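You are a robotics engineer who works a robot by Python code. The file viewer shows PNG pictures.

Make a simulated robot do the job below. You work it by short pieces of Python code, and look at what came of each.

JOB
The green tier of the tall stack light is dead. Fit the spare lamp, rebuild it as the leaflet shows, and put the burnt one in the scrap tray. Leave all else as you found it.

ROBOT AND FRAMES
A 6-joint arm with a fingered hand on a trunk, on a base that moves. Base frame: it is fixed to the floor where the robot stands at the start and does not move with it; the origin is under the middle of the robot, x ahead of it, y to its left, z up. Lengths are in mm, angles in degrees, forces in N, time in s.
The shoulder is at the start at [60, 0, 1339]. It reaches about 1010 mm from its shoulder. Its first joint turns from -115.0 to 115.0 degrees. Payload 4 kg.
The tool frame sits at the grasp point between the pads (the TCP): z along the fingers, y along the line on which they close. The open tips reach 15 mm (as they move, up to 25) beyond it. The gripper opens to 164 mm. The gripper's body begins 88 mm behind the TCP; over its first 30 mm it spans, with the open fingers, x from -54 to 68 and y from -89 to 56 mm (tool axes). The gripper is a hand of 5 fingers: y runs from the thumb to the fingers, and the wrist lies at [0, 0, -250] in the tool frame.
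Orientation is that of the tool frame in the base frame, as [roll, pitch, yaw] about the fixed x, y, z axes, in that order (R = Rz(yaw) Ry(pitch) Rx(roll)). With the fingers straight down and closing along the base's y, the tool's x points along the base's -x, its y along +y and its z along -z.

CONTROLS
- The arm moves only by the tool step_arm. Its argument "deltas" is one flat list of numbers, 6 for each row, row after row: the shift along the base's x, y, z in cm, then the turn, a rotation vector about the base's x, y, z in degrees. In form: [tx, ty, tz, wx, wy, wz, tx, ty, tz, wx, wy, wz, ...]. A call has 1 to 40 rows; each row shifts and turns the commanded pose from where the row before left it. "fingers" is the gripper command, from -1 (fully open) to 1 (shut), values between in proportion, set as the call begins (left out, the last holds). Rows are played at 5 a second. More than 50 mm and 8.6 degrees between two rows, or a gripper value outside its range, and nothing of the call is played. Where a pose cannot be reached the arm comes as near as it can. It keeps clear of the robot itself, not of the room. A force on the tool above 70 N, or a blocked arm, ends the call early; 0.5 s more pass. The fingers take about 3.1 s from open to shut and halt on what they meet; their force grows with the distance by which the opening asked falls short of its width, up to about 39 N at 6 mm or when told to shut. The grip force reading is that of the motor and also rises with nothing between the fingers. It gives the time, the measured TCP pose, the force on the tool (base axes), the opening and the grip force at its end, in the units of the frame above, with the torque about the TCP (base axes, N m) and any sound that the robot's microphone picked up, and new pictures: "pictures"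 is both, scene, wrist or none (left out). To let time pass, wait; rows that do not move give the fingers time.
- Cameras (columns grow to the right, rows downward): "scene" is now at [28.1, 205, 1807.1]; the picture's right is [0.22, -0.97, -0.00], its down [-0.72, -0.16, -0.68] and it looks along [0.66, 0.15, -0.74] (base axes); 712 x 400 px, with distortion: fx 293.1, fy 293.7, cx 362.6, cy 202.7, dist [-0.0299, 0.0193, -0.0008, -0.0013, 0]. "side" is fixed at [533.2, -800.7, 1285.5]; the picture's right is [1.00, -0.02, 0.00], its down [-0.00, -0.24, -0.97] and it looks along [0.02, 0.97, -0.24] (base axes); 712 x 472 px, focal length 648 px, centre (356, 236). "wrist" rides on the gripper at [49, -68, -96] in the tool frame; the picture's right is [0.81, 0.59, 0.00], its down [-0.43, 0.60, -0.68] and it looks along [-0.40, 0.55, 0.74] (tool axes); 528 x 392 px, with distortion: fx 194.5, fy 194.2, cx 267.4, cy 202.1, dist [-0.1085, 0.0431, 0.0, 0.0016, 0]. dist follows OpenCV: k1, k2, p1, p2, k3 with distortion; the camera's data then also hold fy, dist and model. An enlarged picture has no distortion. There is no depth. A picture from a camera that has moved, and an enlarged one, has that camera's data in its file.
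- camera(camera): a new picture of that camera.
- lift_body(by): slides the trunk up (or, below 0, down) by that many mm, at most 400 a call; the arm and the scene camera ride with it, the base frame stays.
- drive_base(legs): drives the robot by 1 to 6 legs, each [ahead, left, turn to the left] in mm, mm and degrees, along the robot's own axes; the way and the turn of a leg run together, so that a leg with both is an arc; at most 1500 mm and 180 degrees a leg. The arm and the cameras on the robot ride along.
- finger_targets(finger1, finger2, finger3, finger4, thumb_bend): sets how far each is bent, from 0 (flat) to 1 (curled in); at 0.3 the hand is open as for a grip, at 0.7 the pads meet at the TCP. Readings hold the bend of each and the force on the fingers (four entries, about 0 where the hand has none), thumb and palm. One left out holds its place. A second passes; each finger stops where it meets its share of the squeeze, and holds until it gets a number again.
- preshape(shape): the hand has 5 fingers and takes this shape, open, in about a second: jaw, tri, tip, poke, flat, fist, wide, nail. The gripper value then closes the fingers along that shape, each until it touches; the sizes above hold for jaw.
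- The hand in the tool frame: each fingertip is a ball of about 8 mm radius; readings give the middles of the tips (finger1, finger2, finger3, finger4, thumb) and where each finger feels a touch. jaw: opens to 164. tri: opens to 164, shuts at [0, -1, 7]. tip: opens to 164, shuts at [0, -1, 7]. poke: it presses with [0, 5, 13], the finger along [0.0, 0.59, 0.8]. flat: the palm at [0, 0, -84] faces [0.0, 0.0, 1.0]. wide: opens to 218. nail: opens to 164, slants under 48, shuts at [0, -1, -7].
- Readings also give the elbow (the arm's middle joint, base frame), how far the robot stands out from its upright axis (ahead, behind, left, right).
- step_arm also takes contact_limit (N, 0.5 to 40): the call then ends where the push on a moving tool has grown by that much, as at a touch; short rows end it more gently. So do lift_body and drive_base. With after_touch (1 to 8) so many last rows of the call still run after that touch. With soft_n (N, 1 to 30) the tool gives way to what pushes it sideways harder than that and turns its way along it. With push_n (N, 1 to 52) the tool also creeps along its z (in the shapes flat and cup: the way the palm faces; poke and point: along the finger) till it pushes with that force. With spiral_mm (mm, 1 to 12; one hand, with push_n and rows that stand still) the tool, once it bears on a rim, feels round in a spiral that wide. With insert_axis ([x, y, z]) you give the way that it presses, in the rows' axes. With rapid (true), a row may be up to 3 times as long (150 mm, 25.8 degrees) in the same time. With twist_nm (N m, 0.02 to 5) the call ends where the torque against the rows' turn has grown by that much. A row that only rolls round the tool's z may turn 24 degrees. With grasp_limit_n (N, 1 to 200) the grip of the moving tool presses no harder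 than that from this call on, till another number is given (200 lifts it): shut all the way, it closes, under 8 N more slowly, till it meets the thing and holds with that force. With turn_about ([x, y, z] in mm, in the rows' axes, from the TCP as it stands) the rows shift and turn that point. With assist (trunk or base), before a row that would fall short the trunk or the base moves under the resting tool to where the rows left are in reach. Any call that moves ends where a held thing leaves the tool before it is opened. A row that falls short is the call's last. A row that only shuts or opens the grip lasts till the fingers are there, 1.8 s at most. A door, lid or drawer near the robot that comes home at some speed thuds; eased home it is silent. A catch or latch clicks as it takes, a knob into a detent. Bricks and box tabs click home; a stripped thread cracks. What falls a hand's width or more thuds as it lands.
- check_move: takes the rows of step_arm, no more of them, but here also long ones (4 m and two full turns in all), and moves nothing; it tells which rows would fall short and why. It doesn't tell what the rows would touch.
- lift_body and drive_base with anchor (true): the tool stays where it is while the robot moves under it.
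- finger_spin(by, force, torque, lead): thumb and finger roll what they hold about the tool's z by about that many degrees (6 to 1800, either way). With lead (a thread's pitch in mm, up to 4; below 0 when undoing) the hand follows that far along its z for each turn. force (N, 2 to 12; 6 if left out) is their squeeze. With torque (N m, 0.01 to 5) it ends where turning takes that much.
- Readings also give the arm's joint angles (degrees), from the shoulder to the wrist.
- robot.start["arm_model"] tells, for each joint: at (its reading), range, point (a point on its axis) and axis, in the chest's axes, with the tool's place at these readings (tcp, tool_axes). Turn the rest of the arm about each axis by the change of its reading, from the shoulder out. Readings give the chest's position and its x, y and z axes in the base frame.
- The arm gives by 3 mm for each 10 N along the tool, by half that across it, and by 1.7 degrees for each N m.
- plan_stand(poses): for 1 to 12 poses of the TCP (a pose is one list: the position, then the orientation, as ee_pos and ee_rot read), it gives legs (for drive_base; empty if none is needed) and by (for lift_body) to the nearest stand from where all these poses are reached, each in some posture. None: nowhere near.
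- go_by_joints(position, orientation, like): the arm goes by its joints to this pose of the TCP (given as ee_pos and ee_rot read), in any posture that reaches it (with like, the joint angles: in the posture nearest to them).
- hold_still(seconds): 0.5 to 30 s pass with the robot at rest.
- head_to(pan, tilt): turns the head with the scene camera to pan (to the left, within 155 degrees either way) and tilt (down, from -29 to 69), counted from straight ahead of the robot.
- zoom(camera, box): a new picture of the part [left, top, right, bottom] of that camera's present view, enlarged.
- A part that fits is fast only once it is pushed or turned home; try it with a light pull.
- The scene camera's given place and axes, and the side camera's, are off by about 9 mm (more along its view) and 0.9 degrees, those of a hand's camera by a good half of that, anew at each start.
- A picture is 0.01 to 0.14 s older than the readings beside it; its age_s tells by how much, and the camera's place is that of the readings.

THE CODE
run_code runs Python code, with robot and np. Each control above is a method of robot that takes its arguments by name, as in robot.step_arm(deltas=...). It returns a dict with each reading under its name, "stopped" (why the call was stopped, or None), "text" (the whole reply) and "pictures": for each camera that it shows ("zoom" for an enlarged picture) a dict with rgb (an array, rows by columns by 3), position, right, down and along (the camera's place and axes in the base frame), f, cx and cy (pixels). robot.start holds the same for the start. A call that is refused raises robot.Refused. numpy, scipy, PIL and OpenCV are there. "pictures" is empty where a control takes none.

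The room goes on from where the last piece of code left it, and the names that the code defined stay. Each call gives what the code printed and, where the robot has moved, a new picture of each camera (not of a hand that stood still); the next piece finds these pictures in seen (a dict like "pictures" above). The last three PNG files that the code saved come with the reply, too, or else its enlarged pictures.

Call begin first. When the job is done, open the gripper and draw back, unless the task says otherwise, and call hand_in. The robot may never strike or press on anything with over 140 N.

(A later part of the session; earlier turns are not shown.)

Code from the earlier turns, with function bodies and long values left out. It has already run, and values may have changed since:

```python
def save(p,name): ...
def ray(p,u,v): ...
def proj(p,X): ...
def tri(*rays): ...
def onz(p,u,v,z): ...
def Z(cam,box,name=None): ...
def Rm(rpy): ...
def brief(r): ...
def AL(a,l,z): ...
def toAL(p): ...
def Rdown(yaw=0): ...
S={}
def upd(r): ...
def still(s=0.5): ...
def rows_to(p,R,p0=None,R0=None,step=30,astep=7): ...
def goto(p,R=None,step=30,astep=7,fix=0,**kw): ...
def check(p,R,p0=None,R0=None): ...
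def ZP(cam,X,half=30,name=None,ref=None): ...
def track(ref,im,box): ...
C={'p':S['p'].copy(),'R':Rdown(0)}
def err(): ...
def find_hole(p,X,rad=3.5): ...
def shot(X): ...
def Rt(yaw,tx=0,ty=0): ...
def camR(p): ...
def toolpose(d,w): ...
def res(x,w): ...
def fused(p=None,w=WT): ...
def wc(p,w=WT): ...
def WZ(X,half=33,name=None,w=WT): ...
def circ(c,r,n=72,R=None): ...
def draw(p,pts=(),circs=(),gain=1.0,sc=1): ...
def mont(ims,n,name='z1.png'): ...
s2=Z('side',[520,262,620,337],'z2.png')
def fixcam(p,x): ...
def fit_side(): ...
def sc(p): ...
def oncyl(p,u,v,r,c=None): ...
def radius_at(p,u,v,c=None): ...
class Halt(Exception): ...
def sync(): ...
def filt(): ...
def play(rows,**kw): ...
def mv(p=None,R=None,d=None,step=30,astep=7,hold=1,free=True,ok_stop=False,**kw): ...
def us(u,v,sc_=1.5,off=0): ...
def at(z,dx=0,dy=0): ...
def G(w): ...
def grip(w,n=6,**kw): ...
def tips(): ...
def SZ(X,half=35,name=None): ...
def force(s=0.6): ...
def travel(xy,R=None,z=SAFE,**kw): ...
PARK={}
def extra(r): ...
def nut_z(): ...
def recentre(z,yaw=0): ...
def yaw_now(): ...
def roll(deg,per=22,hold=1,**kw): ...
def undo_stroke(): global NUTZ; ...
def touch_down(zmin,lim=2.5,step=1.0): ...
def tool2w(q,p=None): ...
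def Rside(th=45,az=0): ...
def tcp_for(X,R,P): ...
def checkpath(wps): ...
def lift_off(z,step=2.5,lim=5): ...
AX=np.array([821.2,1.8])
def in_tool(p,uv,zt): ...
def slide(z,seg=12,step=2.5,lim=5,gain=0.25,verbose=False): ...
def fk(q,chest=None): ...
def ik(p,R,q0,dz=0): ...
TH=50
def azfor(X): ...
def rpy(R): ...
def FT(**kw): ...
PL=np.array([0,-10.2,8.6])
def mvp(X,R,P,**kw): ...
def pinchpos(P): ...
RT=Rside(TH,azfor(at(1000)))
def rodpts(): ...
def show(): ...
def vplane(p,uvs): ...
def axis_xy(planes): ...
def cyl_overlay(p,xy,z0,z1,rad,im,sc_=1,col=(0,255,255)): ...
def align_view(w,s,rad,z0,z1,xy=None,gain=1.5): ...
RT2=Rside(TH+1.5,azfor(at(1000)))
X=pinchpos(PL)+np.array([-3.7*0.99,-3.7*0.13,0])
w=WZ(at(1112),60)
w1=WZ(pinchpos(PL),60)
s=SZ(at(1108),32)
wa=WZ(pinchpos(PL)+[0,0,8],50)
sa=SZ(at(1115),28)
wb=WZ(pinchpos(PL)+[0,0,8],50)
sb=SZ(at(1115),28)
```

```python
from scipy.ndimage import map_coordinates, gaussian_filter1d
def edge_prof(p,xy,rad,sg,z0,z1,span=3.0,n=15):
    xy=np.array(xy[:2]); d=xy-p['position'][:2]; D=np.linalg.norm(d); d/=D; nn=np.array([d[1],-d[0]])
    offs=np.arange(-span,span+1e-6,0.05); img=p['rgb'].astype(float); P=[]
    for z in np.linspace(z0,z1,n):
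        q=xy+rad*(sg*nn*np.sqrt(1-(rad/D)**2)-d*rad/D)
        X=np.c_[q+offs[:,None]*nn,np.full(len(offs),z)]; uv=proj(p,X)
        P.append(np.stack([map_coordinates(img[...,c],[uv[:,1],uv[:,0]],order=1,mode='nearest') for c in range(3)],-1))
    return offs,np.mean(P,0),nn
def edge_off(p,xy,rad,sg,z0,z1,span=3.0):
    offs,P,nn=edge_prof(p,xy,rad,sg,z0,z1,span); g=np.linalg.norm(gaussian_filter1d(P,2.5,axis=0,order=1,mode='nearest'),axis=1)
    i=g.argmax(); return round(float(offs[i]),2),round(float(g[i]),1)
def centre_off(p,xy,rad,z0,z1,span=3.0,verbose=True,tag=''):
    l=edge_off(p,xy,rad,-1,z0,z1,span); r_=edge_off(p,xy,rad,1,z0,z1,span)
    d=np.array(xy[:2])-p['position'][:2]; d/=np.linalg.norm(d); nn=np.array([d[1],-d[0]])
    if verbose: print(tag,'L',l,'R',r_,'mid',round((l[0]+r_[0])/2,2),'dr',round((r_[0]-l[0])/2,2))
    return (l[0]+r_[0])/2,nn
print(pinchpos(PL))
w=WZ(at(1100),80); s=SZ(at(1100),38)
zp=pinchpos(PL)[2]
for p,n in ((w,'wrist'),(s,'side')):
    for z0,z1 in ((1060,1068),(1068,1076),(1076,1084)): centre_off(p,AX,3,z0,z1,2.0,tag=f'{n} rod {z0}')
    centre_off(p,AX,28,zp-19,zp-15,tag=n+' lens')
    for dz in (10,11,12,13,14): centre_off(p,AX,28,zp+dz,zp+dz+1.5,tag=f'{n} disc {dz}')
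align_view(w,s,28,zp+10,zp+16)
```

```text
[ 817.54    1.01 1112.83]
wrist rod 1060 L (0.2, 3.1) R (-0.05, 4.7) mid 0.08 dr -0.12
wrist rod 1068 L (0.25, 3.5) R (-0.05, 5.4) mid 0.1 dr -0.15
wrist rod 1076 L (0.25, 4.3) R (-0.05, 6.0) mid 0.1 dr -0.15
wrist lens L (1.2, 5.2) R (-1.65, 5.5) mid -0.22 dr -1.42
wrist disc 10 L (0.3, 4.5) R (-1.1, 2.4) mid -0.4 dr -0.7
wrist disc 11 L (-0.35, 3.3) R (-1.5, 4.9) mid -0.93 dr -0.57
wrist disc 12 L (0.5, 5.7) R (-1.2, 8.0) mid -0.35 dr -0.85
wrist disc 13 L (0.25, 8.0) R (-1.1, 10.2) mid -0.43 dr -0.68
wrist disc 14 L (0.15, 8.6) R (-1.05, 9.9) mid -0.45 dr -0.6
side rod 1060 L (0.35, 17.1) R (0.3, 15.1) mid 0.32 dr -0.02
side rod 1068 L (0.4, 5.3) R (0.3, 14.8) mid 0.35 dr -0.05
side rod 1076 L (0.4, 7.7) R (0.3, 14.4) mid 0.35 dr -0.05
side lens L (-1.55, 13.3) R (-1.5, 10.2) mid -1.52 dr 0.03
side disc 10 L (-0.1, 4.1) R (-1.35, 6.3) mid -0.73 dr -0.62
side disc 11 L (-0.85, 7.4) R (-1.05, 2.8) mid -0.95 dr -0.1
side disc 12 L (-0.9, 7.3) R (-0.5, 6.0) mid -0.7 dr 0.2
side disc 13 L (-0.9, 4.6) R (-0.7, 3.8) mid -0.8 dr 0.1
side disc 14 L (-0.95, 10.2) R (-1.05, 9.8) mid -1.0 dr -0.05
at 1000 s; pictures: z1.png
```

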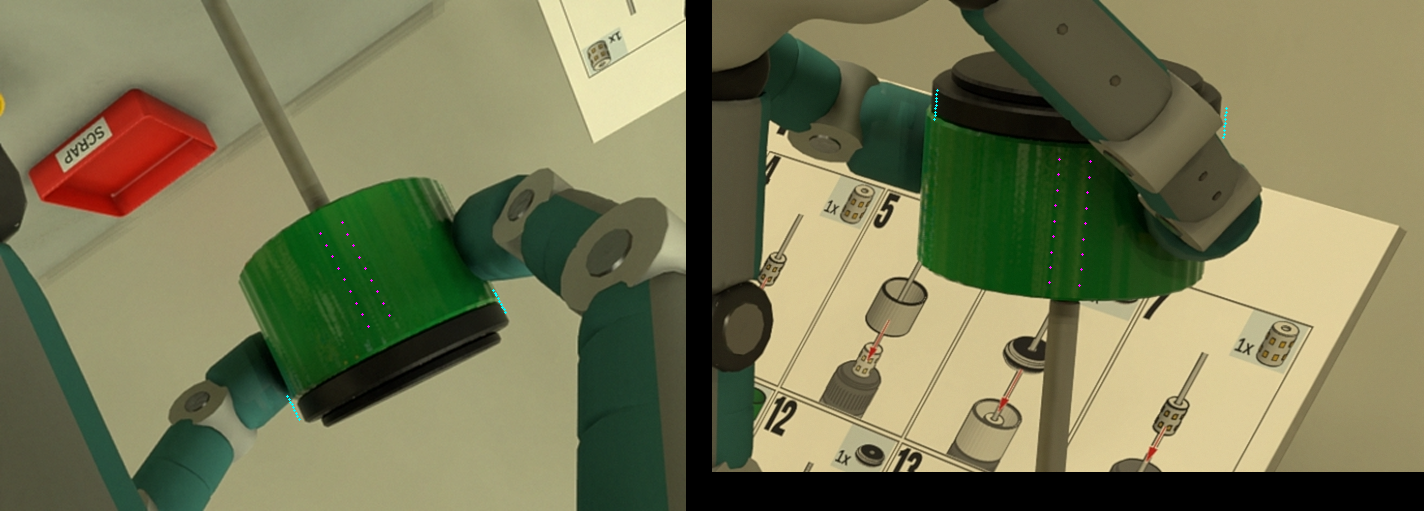

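```python
def meas_disc():
    zp=pinchpos(PL)[2]; w=WZ(at(1100),80); s=SZ(at(1100),38); A_=[];b_=[]
    for p,dz in ((w,13.5),(s,13.5)):
        ro,nn=centre_off(p,AX,3,1062,1076,2.0,False); do,_=centre_off(p,AX,27.7,zp+dz,zp+dz+2,3.0,False)
        A_.append(nn); b_.append(do-ro)
    return np.linalg.solve(np.array(A_),np.array(b_)),np.array(b_),w,s
for i in range(7):
    dlt,b_,w,s=meas_disc(); print(i,pinchpos(PL),dlt,b_)
    if np.linalg.norm(dlt)<0.3 and i>0: break
    assert np.linalg.norm(dlt)<3
    r=mv(d=np.r_[-0.8*dlt,-0.6 if i<3 else 0],hold=3,free=False)
align_view(w,s,28,pinchpos(PL)[2]+12,pinchpos(PL)[2]+17)
```

```text
0 [ 817.54    1.01 1112.83] [-1.27  0.39] [-0.55 -1.32]
1 [ 818.56    0.7  1112.23] [ 0.39 -0.75] [0.8  0.62]
2 [ 818.24    1.31 1111.63] [ 0.28 -0.32] [0.35 0.38]
3 [ 818.01    1.56 1111.03] [-1.05  0.69] [-0.82 -1.23]
4 [ 818.86    1.   1111.03] [ 0.3  -0.56] [0.6  0.48]
5 [ 818.61    1.45 1111.03] [-0.03  0.73] [-0.72 -0.27]
6 [ 818.64    0.87 1111.03] [0.04 0.11] [-0.1  0. ]
at 1005 s; pictures: scene, wrist, side, z1.png
```

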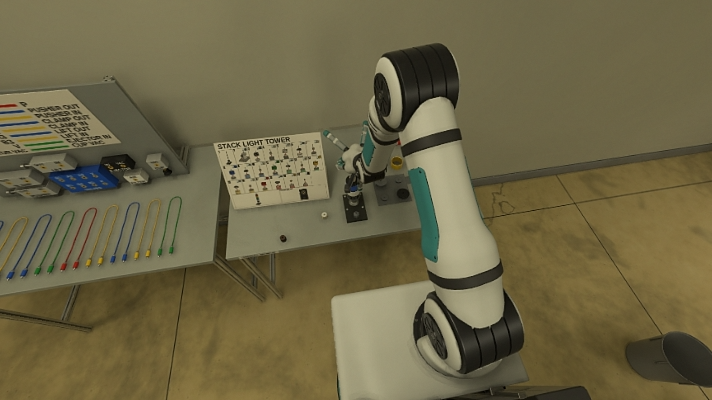

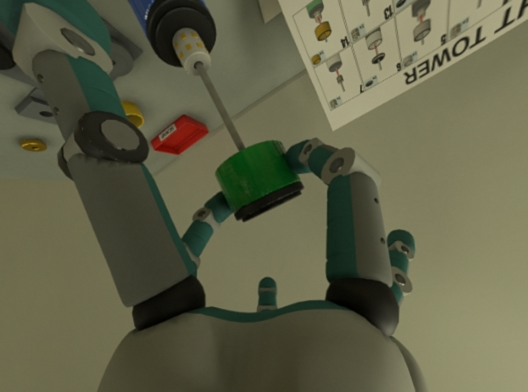

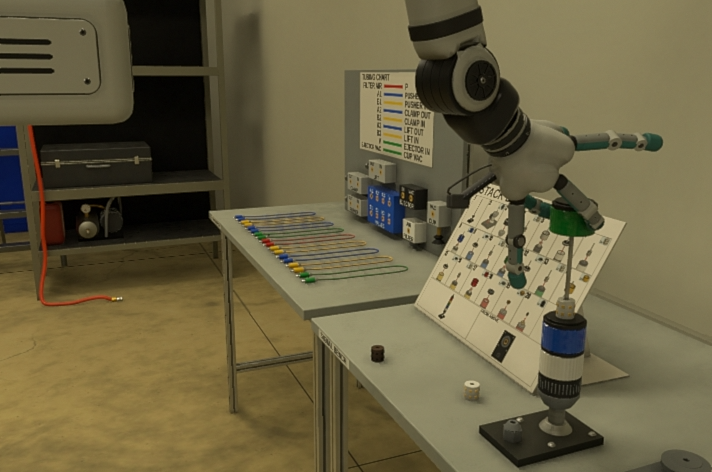

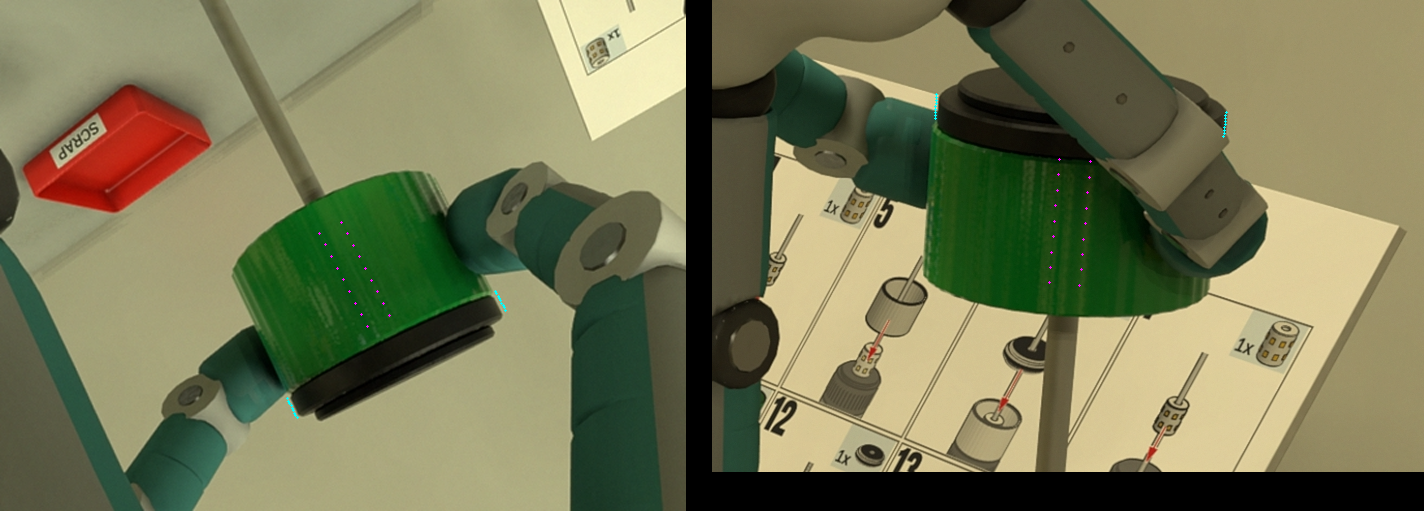

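```python
def disc_view():
    w=WZ(pinchpos(PL)+[0,0,8],50); s=SZ(at(1112),28); mont([draw(w,gain=1.8,sc=1.2),draw(s,gain=1.5)],2)
r=mv(d=[0,0,-4.5],step=0.75,hold=3,free=False); print(pinchpos(PL),meas_disc()[:2]); disc_view()
```

```text
[ 818.64    0.87 1106.53] (array([-0.09,  0.42]), array([-0.43, -0.22]))
at 1007 s; pictures: scene, wrist, side, z1.png
```

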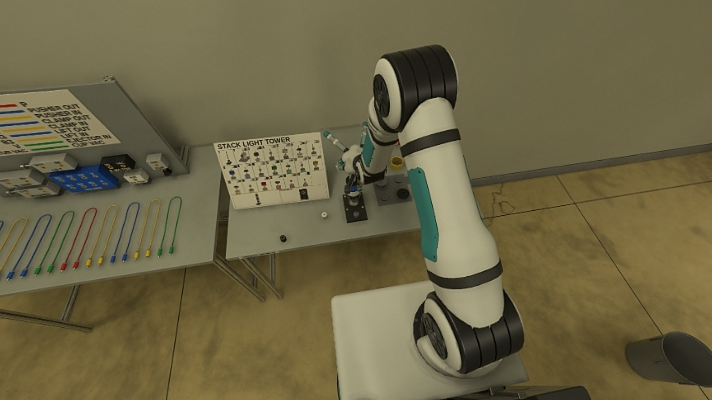

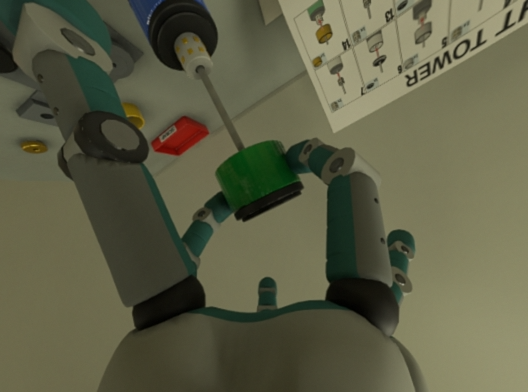

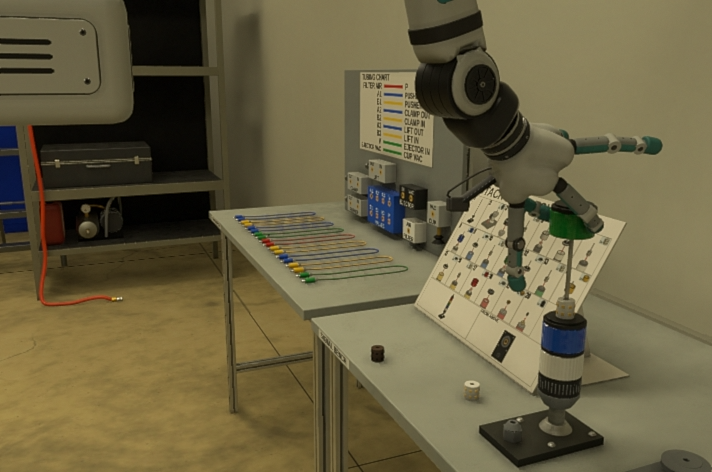

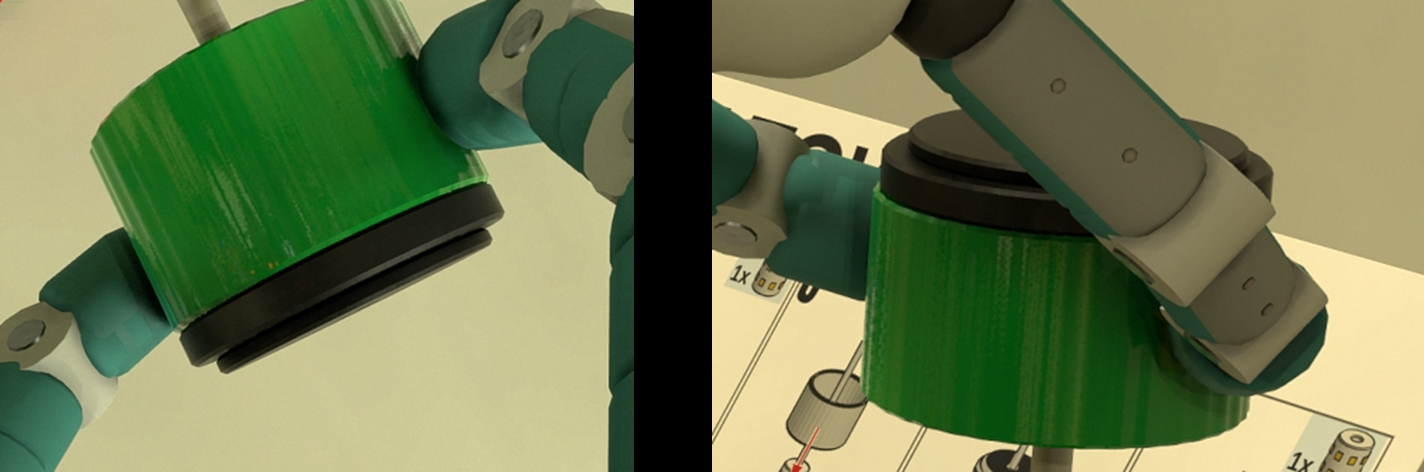

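```python
r=mv(d=[0,0,-3],step=0.75,hold=3,free=False); print(pinchpos(PL),meas_disc()[:2]); disc_view()
```

```text
[ 818.64    0.87 1103.53] (array([0.18, 0.28]), array([-0.25,  0.08]))
at 1009 s; pictures: scene, wrist, side, z1.png
```

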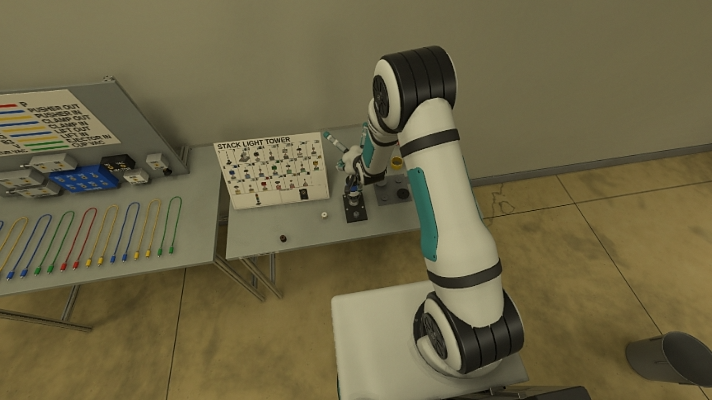

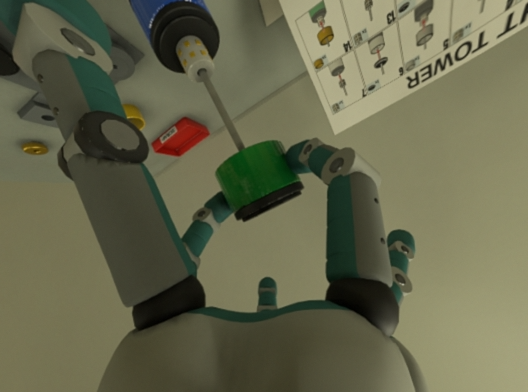

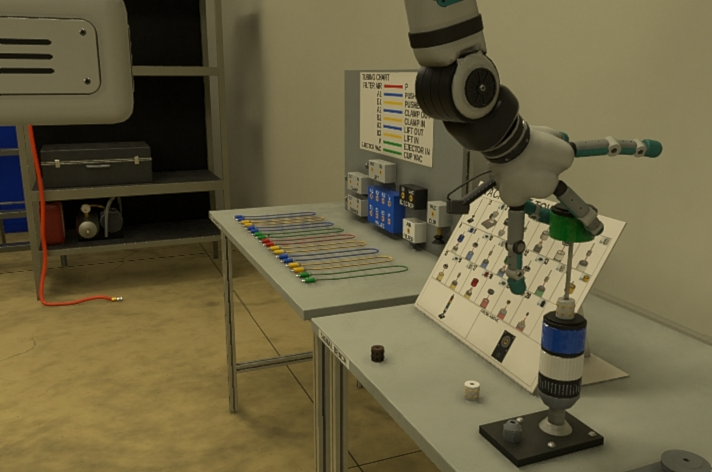

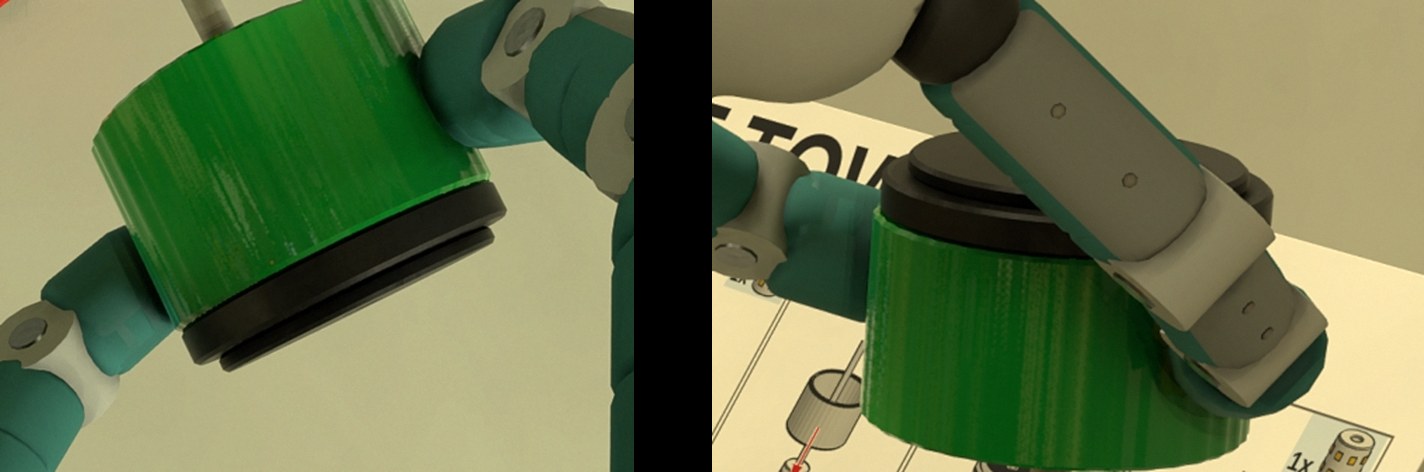

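```python
dzp=C['p'][2]-pinchpos(PL)[2]
r=mv(d=[0,0,-14],step=1,hold=2,free=False); w1=WZ(pinchpos(PL)+[0,0,8],50)
ok=slide(1001+dzp,seg=22,step=2,lim=4,verbose=True); print(ok,brief(S['r']),pinchpos(PL))
w=WZ(at(985),70); s=SZ(at(985),36)
for p,n in ((w,'wrist'),(s,'side')):
    centre_off(p,AX,28,981,985,tag=n+' lens'); centre_off(p,AX,28,967,970,tag=n+' lower disc')
mont([draw(w1,gain=1.8,sc=1.2),draw(w,gain=1.8,sc=1.2),draw(s,gain=1.5)],2)
```

```text
[ 818.31    0.68 1102.86] [ 0.34  0.08 -0.16]
[ 818.31    0.68 1080.86] [ 0.04 -0.37 -0.29]
[ 818.31    0.68 1058.86] [ 0.09  0.03 -0.44]
[ 818.31    0.68 1036.86] [-0.25  0.4  -0.58]
[ 818.31    0.68 1014.86] [-0.04 -0.01 -0.58]
True t=1025.6 pos=[ 818.9    0.  1013.3] rot=[128.4   0.2 120.4] F=[0.2 1.  0.5] T=[-0.02 -0.01 -0.03] w=101.3 ff=12.7 fF=[12.5, 0.0, 0.1, 12.6, 0.0, 0.0] stop=None [ 818.64    0.87 1001.  ]
wrist lens L (0.3, 3.4) R (-1.05, 5.7) mid -0.38 dr -0.68
wrist lower disc L (0.6, 7.5) R (-1.35, 5.2) mid -0.38 dr -0.98
side lens L (0.15, 11.5) R (2.25, 1.3) mid 1.2 dr 1.05
side lower disc L (0.6, 16.4) R (0.4, 8.8) mid 0.5 dr -0.1
at 1026 s; pictures: scene, wrist, side, z1.png
```

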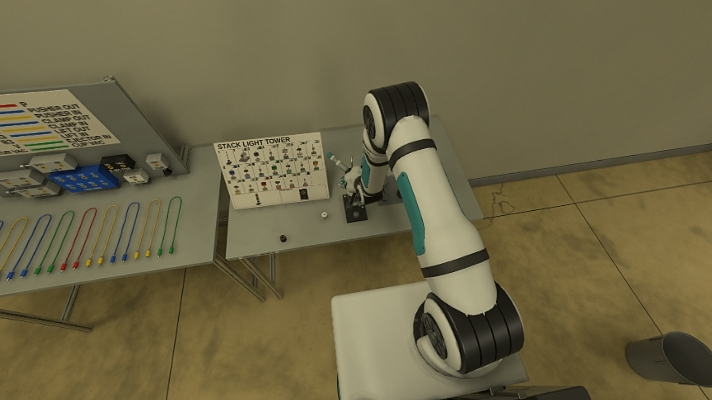

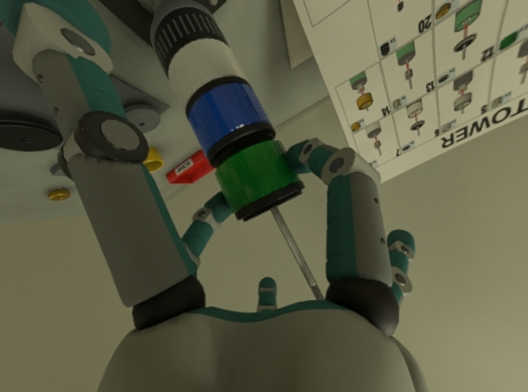

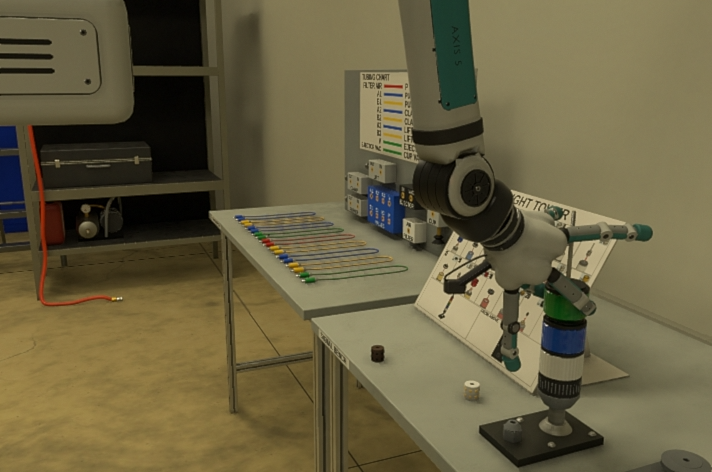

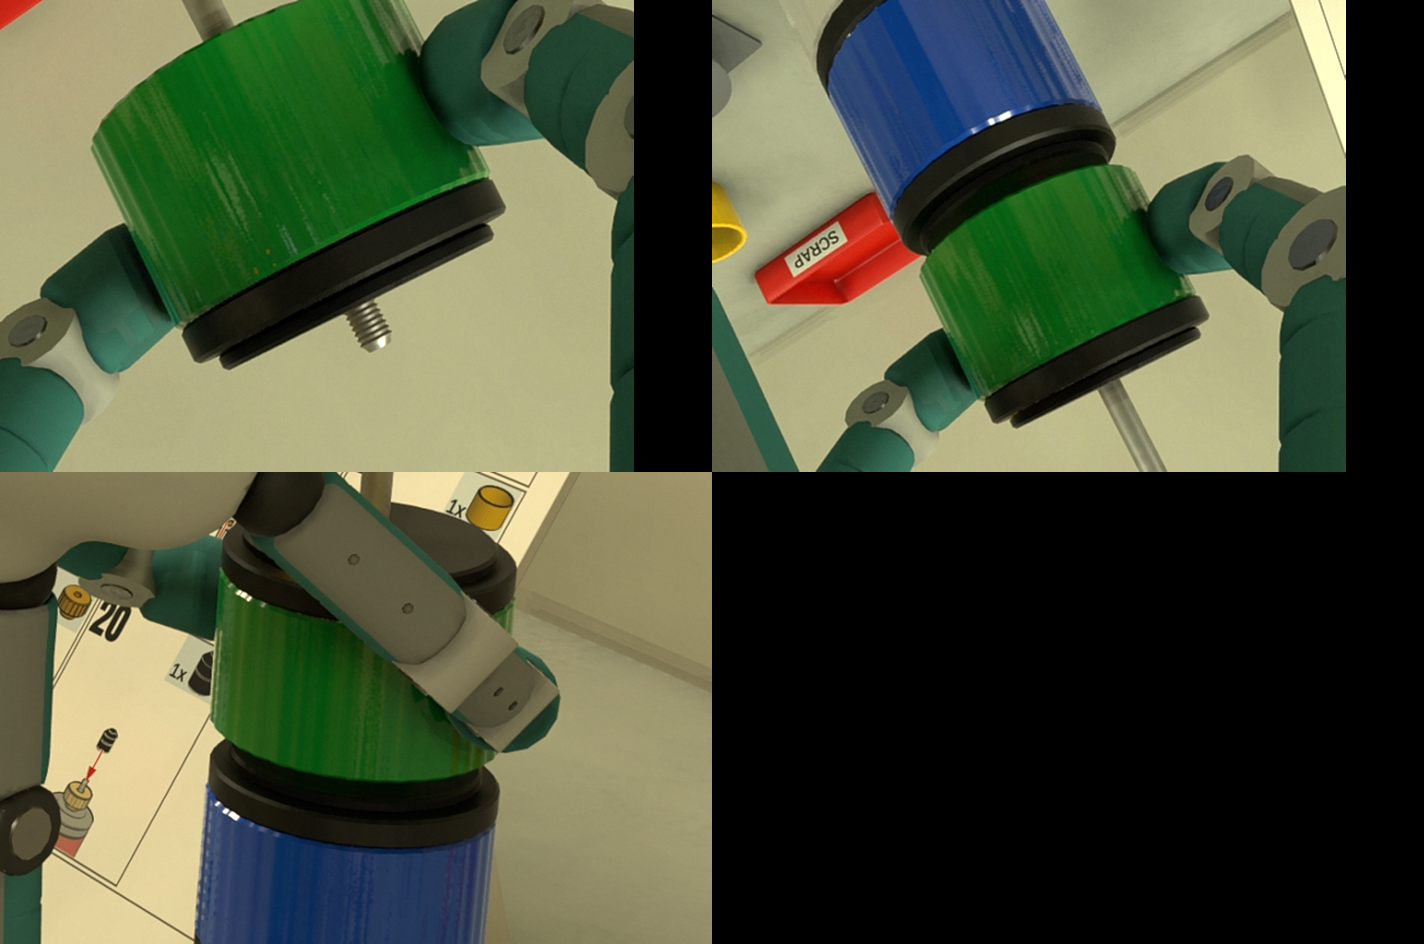

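```python
r=touch_down(C['p'][2]-14,3.5); print(pinchpos(PL),force())
w=WZ(at(985),70); s=SZ(at(985),36)
mont([draw(w,gain=1.8,sc=1.2),draw(s,gain=1.5)],2)
```

```text
>> ["stopped in row 12: the force on the tool changed by as much as was asked; the commanded pose now lies on the row's line, as far along as the tool got"]
touch: t=1028.5 pos=[ 818.2    0.5 1004.6] rot=[128.4   0.2 120.4] F=[ 0.4 -0.6  1.9] T=[-0.03  0.01 -0.01] w=101.6 ff=12.5 fF=[12.7, 0.1, 0.0, 12.8, 0.0, 0.1] stop=stopped in row 12: the force on the tool changed by as much as was asked
[818.64   0.87 991.26] [-0.14  0.    1.87]
at 1029 s; pictures: scene, wrist, side, z1.png
```

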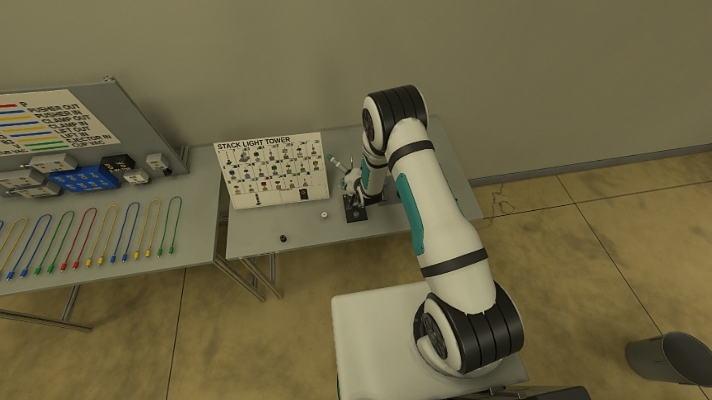

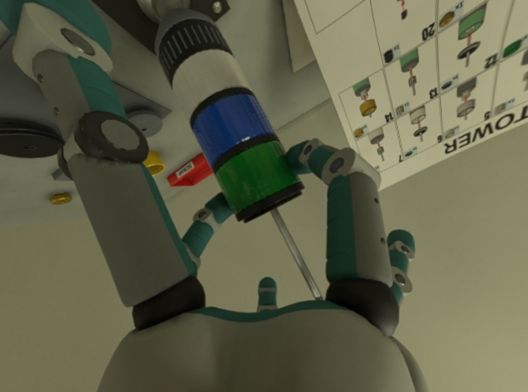

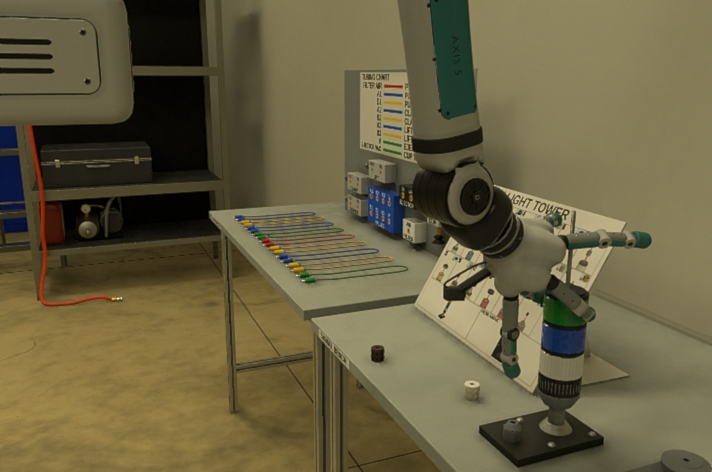

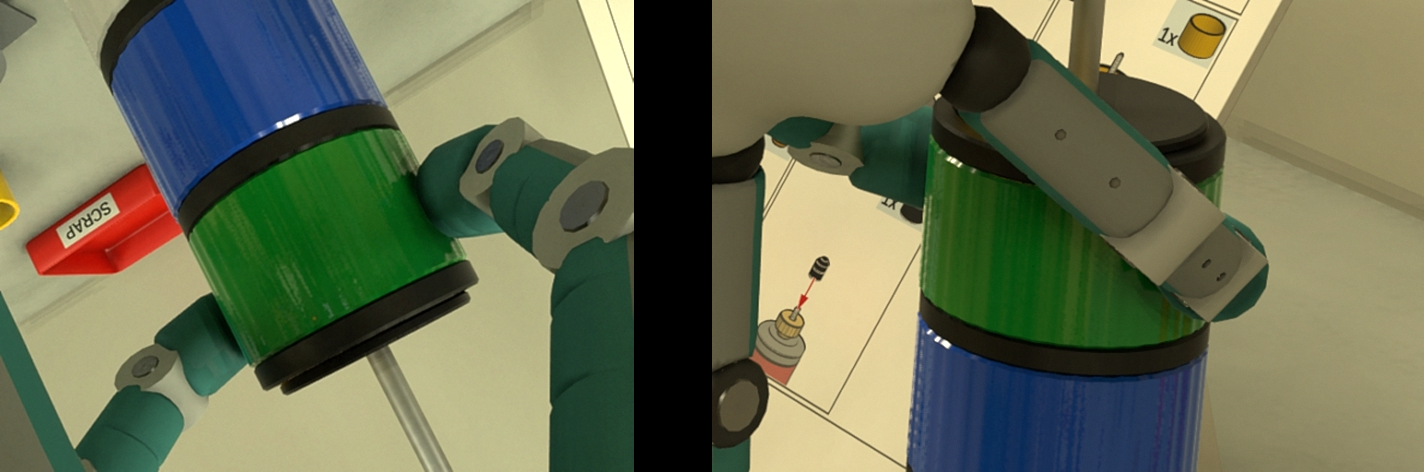

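```python
r=FT(finger1=0.48,finger4=0.48); show()
r=mv(d=[0,0,60],step=4,contact_limit=4); r=mvp(at(1175),RT,PL,step=10)
s2n=Z('side',[520,262,620,337])
X=AL(640,-500,1170); R=Rside(TH,azfor(X)); r=mv(X,R)
upd(robot.preshape(shape='jaw')); r=grip(44,10,grasp_limit_n=7)
X=AL(570,-490,1290); R=Rdown(-90); q,e=ik(X,R,[9.4,13,0,118,0,48,-9]); print(q,e)
qa=np.array(S['r']['joint angles'])
for t in np.linspace(0,1,6): print(toAL(fk(qa+(q-qa)*t)[0]))
r=upd(robot.go_by_joints(position=[float(x) for x in X],orientation=rpy(R),like=[float(x) for x in q])); print(brief(r),r['joint angles'])
r=upd(robot.lift_body(by=-100)); print(brief(r))
r=upd(robot.drive_base(legs=[[150,0,0]])); print(brief(r),r['robot x, y, heading']); sync()
mont([draw(s2,gain=1.4),draw(s2n,gain=1.4)],2)
```

```text
[0.0, 0.0, 0.1, 0.0, 0.0, 0.0] [ 51.2 -16.4   7.7 -50.  -16.1   7.1] None [-0.02, 0.0, -0.14] [0.48, 0.0, 0.0, 0.48, 0.0]
[ 11.9  13.3   0.  117.3   0.1  49.3 -12. ] 0.0
[ 640.   -498.35 1171.99]
[ 642.24 -500.17 1172.75]
[ 636.02 -500.25 1184.88]
[ 621.63 -498.59 1208.64]
[ 599.55 -495.23 1243.98]
[ 570.42 -490.26 1290.53]
t=1049.0 pos=[ 709.3 -250.9 1290.3] rot=[179.8   0.1 111.2] F=[-0.2  1.  -0.6] T=[-0.01 -0.03  0.02] w=43.4 ff=0.2 fF=[0.0, 0.0, 0.1, 0.0, 0.0, 0.0] stop=None [11.7, 13.0, 0.0, 117.6, -0.2, 49.1, -11.7]
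t=1050.8 pos=[ 710.1 -252.3 1190.6] rot=[179.8   0.1 111.2] F=[ 0.1  0.3 -0.1] T=[-0.02  0.01  0.01] w=43.4 ff=0.2 fF=[0.0, 0.0, 0.1, 0.0, 0.0, 0.0] stop=None
t=1052.8 pos=[ 850.1 -196.3 1189.6] rot=[-179.9    0.2  111.2] F=[ 0.2 -0.7  0.9] T=[0. 0. 0.] w=43.4 ff=0.1 fF=[0.0, 0.0, 0.0, 0.1, 0.1, 0.0] stop=None [348.0, -294.5, 20.9]
at 1053 s; pictures: scene, wrist, side, z1.png
```

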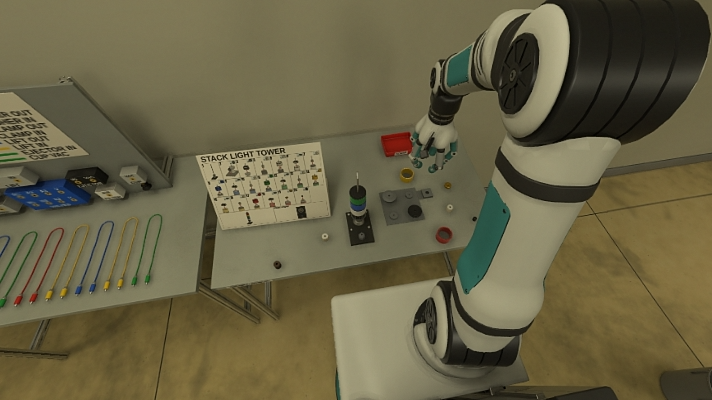

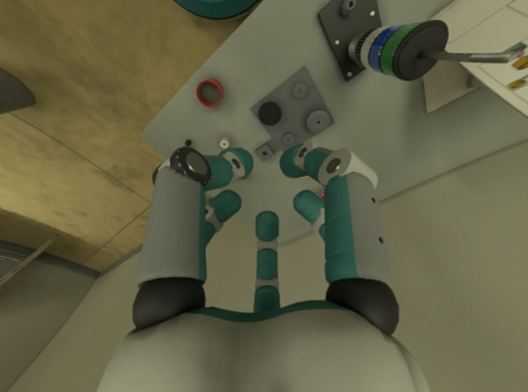

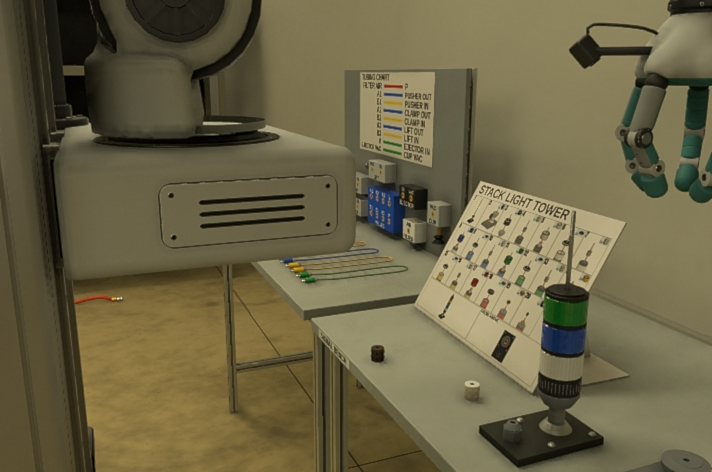

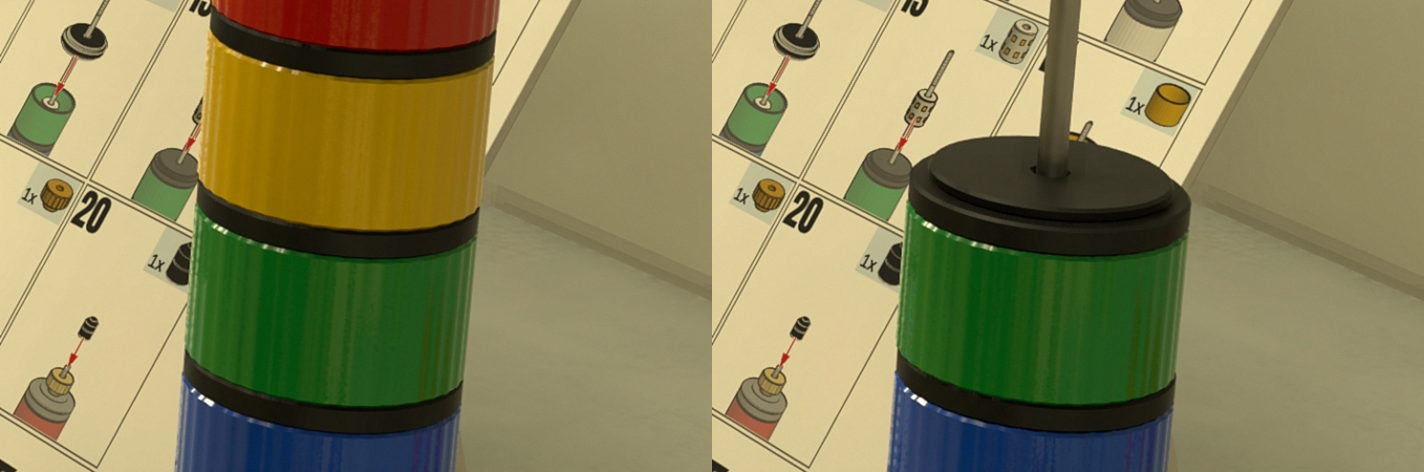

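```python
RY=Rdown(-72)
def pick_lamp(key,zg=824):
    X=PARK[key]; travel(X,RY); grip(44,2); mv(np.r_[X[:2],870],hold=2)
    b=WZ(np.r_[X[:2],820],33); uv,rad=find_hole(b,np.r_[X[:2],824]); Xn=onz(b,*uv,823.6); print('lamp at',Xn,'was',X,rad); assert np.linalg.norm(Xn[:2]-X[:2])<5
    mv(np.r_[Xn[:2],zg],step=4,hold=2,contact_limit=3)
    r=grip(0,8,grasp_limit_n=9); print(brief(r),force())
    mv(d=[0,0,20],step=3); r=travel(X); print(brief(r))
pick_lamp('yellamp')
travel(AX,RY,step=20); r=mv(at(1156),step=6,hold=3); print(err())
w=WZ(at(1138),45); s=SZ(at(1130),26)
align_view(w,s,11,1132,1156)
```

```text
lamp at [725.02 109.04 823.6 ] was [725.62 109.15 824.  ] 3.1335648887205765
t=1065.3 pos=[724.5 109.3 823.6] rot=[-179.8   -0.2  129.2] F=[-0.4 -0.2 -0.5] T=[ 0.01  0.01 -0.05] w=16.8 ff=8.9 fF=[7.2, 8.8, 9.2, 7.7, 9.8, 0.0] stop=None [0.08 0.37 0.07]
t=1071.0 pos=[ 725.   110.  1185.9] rot=[-179.8   -0.2  129.2] F=[ 0.2 -0.5 -0.1] T=[0.02 0.01 0.02] w=14.7 ff=9.4 fF=[7.1, 9.6, 9.1, 8.0, 9.5, 0.0] stop=None
e=[ 0.17 -0.5  -1.25] er=[-0.14 -0.3  -0.01]
at 1075 s; pictures: scene, wrist, side, z1.png
```

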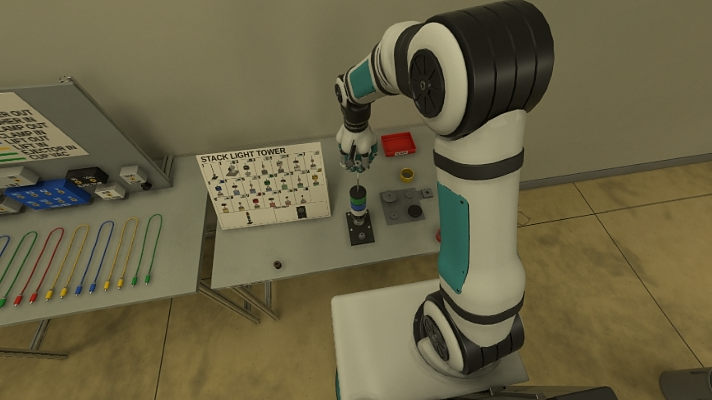

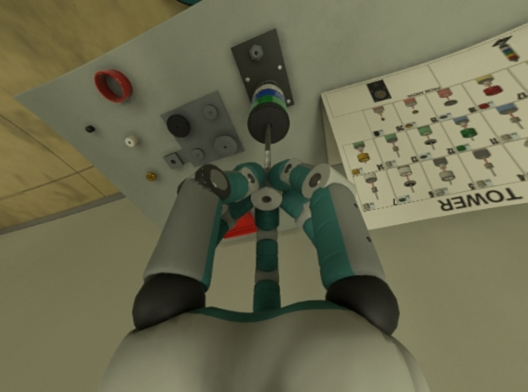

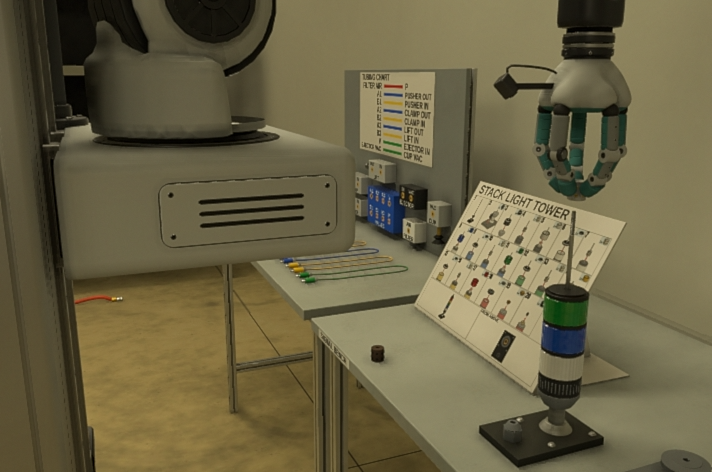

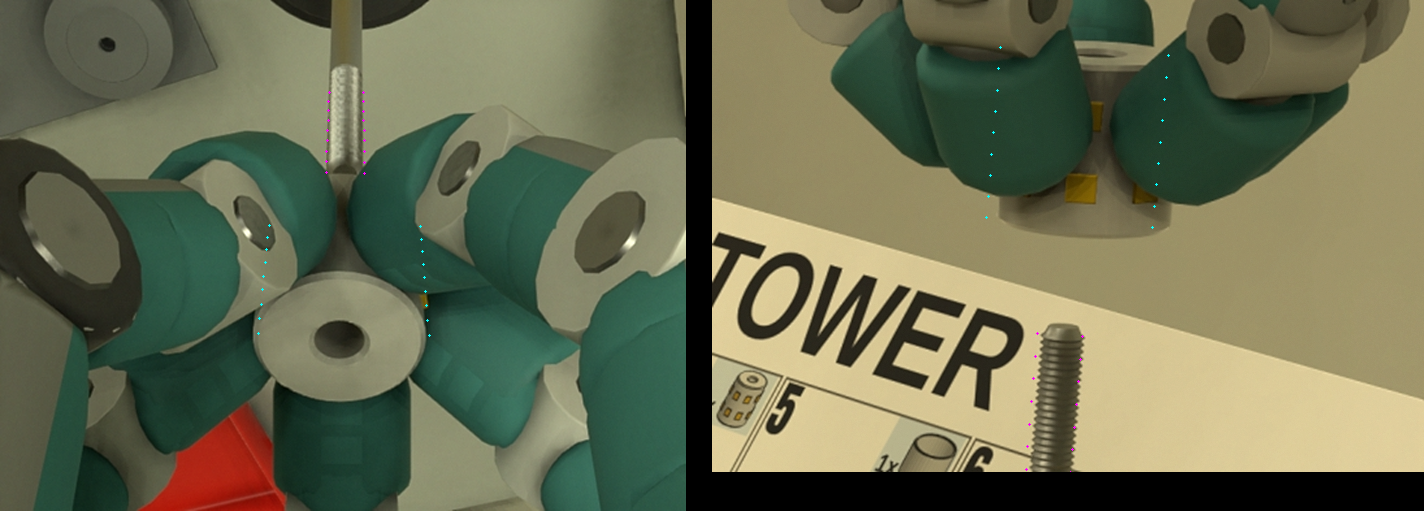

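```python
def lateral(p,uv):
    n,o=vplane(p,[uv]); d=AX-p['position'][:2]; d/=np.linalg.norm(d); nn=np.array([d[1],-d[0]])
    # offset along nn of the point on that plane at the rod's distance
    return (n@o-n@AX)/(n@nn),nn
def meas_top(rad,zb,ztop,hole_r=3.5,rodz=(1060,1080),verbose=False,sidez=None):
    """zb,ztop: part bottom / top below the TCP"""
    zt=C['p'][2]; w=WZ(at(zt-22),62); s=SZ(at(1122),26 if rad<15 else 34)
    z0,z1=sidez if sidez else (zb-0.9,zb-2.4)
    ro,n1=centre_off(s,AX,3,1100,1112,2.0,verbose,'side rod'); do,_=centre_off(s,AX,rad,zt-z0,zt-z1,3.5,verbose,'side part')
    rw,n2=centre_off(w,AX,3,rodz[0],rodz[1],2.0,verbose,'wrist rod'); uv,hr=find_hole(w,at(zt-ztop),hole_r); dw,_=lateral(w,uv)
    if verbose: print('hole',uv,hr,dw)
    b_=np.array([do-ro,dw-rw]); return np.linalg.solve(np.array([n1,n2]),b_),b_,w,s
def servo(meas,n=5,tol=0.4):
    for i in range(n):
        dlt,b_,w,s=meas(); print(i,C['p'],dlt,b_)
        if np.linalg.norm(dlt)<tol: break
        assert np.linalg.norm(dlt)<4
        mv(d=np.r_[-0.8*dlt,0],hold=3,free=False)
    return w,s
r=mv(d=[-1.6,-0.3,-11],step=3,hold=3,free=False)
print(meas_top(11,24,0,verbose=True)[:2])
w,s=servo(lambda:meas_top(11,24,0))
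align_view(w,s,11,C['p'][2]-24,C['p'][2])
```

```text
side rod L (0.6, 12.4) R (0.1, 13.2) mid 0.35 dr -0.25
side part L (-0.15, 14.1) R (0.65, 5.0) mid 0.25 dr 0.4
wrist rod L (0.4, 2.9) R (0.25, 5.0) mid 0.33 dr -0.08
hole [263.6  248.48] 2.8493196836694525 0.16541219567427448
(array([-0.05,  0.16]), array([-0.1 , -0.16]))
0 [ 819.63    1.4  1144.75] [-0.04  0.2 ] [-0.1 -0.2]
at 1076 s; pictures: scene, wrist, side, z1.png
```

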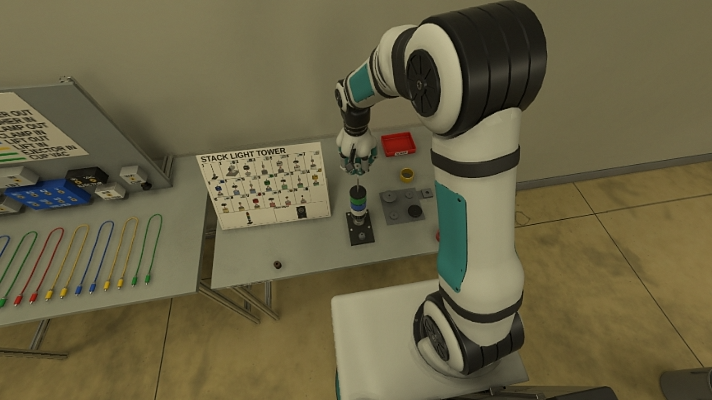

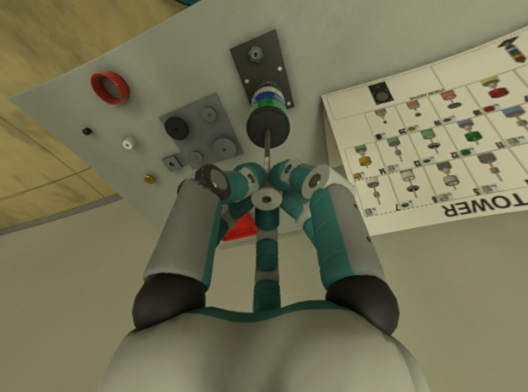

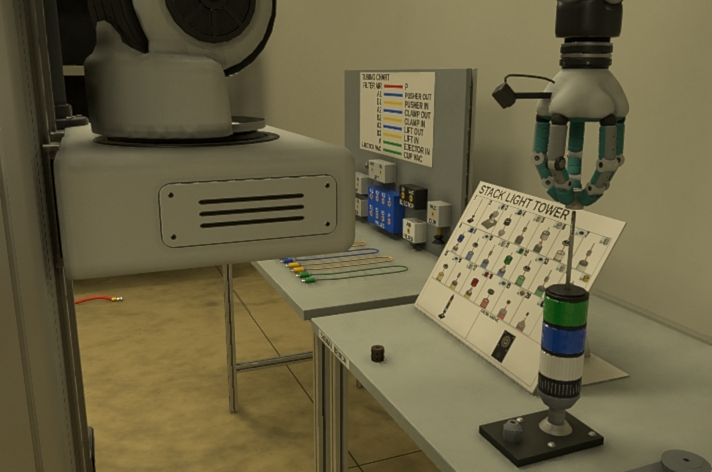

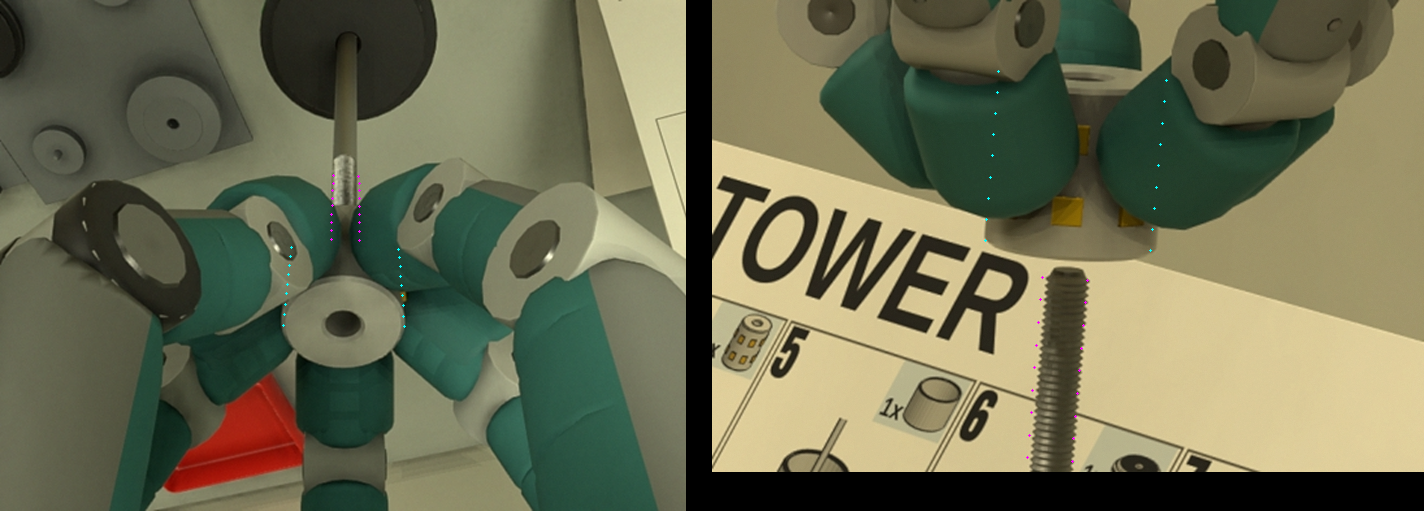

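```python
ok=slide(1120,seg=6,step=1,lim=3,verbose=True); print(ok)
if ok: ok=slide(1044,seg=16,step=2,lim=4,verbose=True); print(ok)
if ok: r=touch_down(1033.5,3.0); print(force(),S['r']['finger forces'])
s=SZ(at(1025),30); w=WZ(C['p'],60)
mont([draw(w,gain=1.5,sc=1.2),draw(s,gain=1.4)],2)
```

```text
[ 819.63    1.4  1144.75] [ 0.11  0.26 -0.3 ]
[ 819.63    1.4  1138.75] [-0.23 -0.07 -0.32]
[ 819.63    1.4  1132.75] [-0.07 -0.08 -0.11]
[ 819.63    1.4  1126.75] [-0.17  0.45 -0.37]
[ 819.63    1.4  1120.75] [-0.3   0.11 -0.08]
True
[ 819.63    1.4  1120.  ] [-0.36 -0.33 -0.14]
[ 819.63    1.4  1104.  ] [ 0.25 -0.25 -0.05]
[ 819.63    1.4  1088.  ] [ 0.15 -0.68 -0.26]
[ 819.63    1.23 1072.  ] [ 0.85 -0.36 -0.21]
[ 819.85    1.23 1056.  ] [ 0.95 -1.11  0.37]
True
  >> ["stopped in row 10: the force on the tool changed by as much as was asked; the commanded pose now lies on the row's line, as far along as the tool got"]
touch: t=1101.5 pos=[ 820.6    0.4 1035.6] rot=[179.8   0.4 129.2] F=[1.  0.3 0.9] T=[ 0.    0.   -0.02] w=16.0 ff=8.8 fF=[6.3, 10.0, 10.0, 6.8, 10.5, 0.0] stop=stopped in row 10: the force on the tool changed by as much as was asked; th
[ 0.34 -0.39  1.45] [6.2, 10.0, 10.1, 6.8, 10.6, 0.1]
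at 1102 s; pictures: scene, wrist, side, z1.png
```

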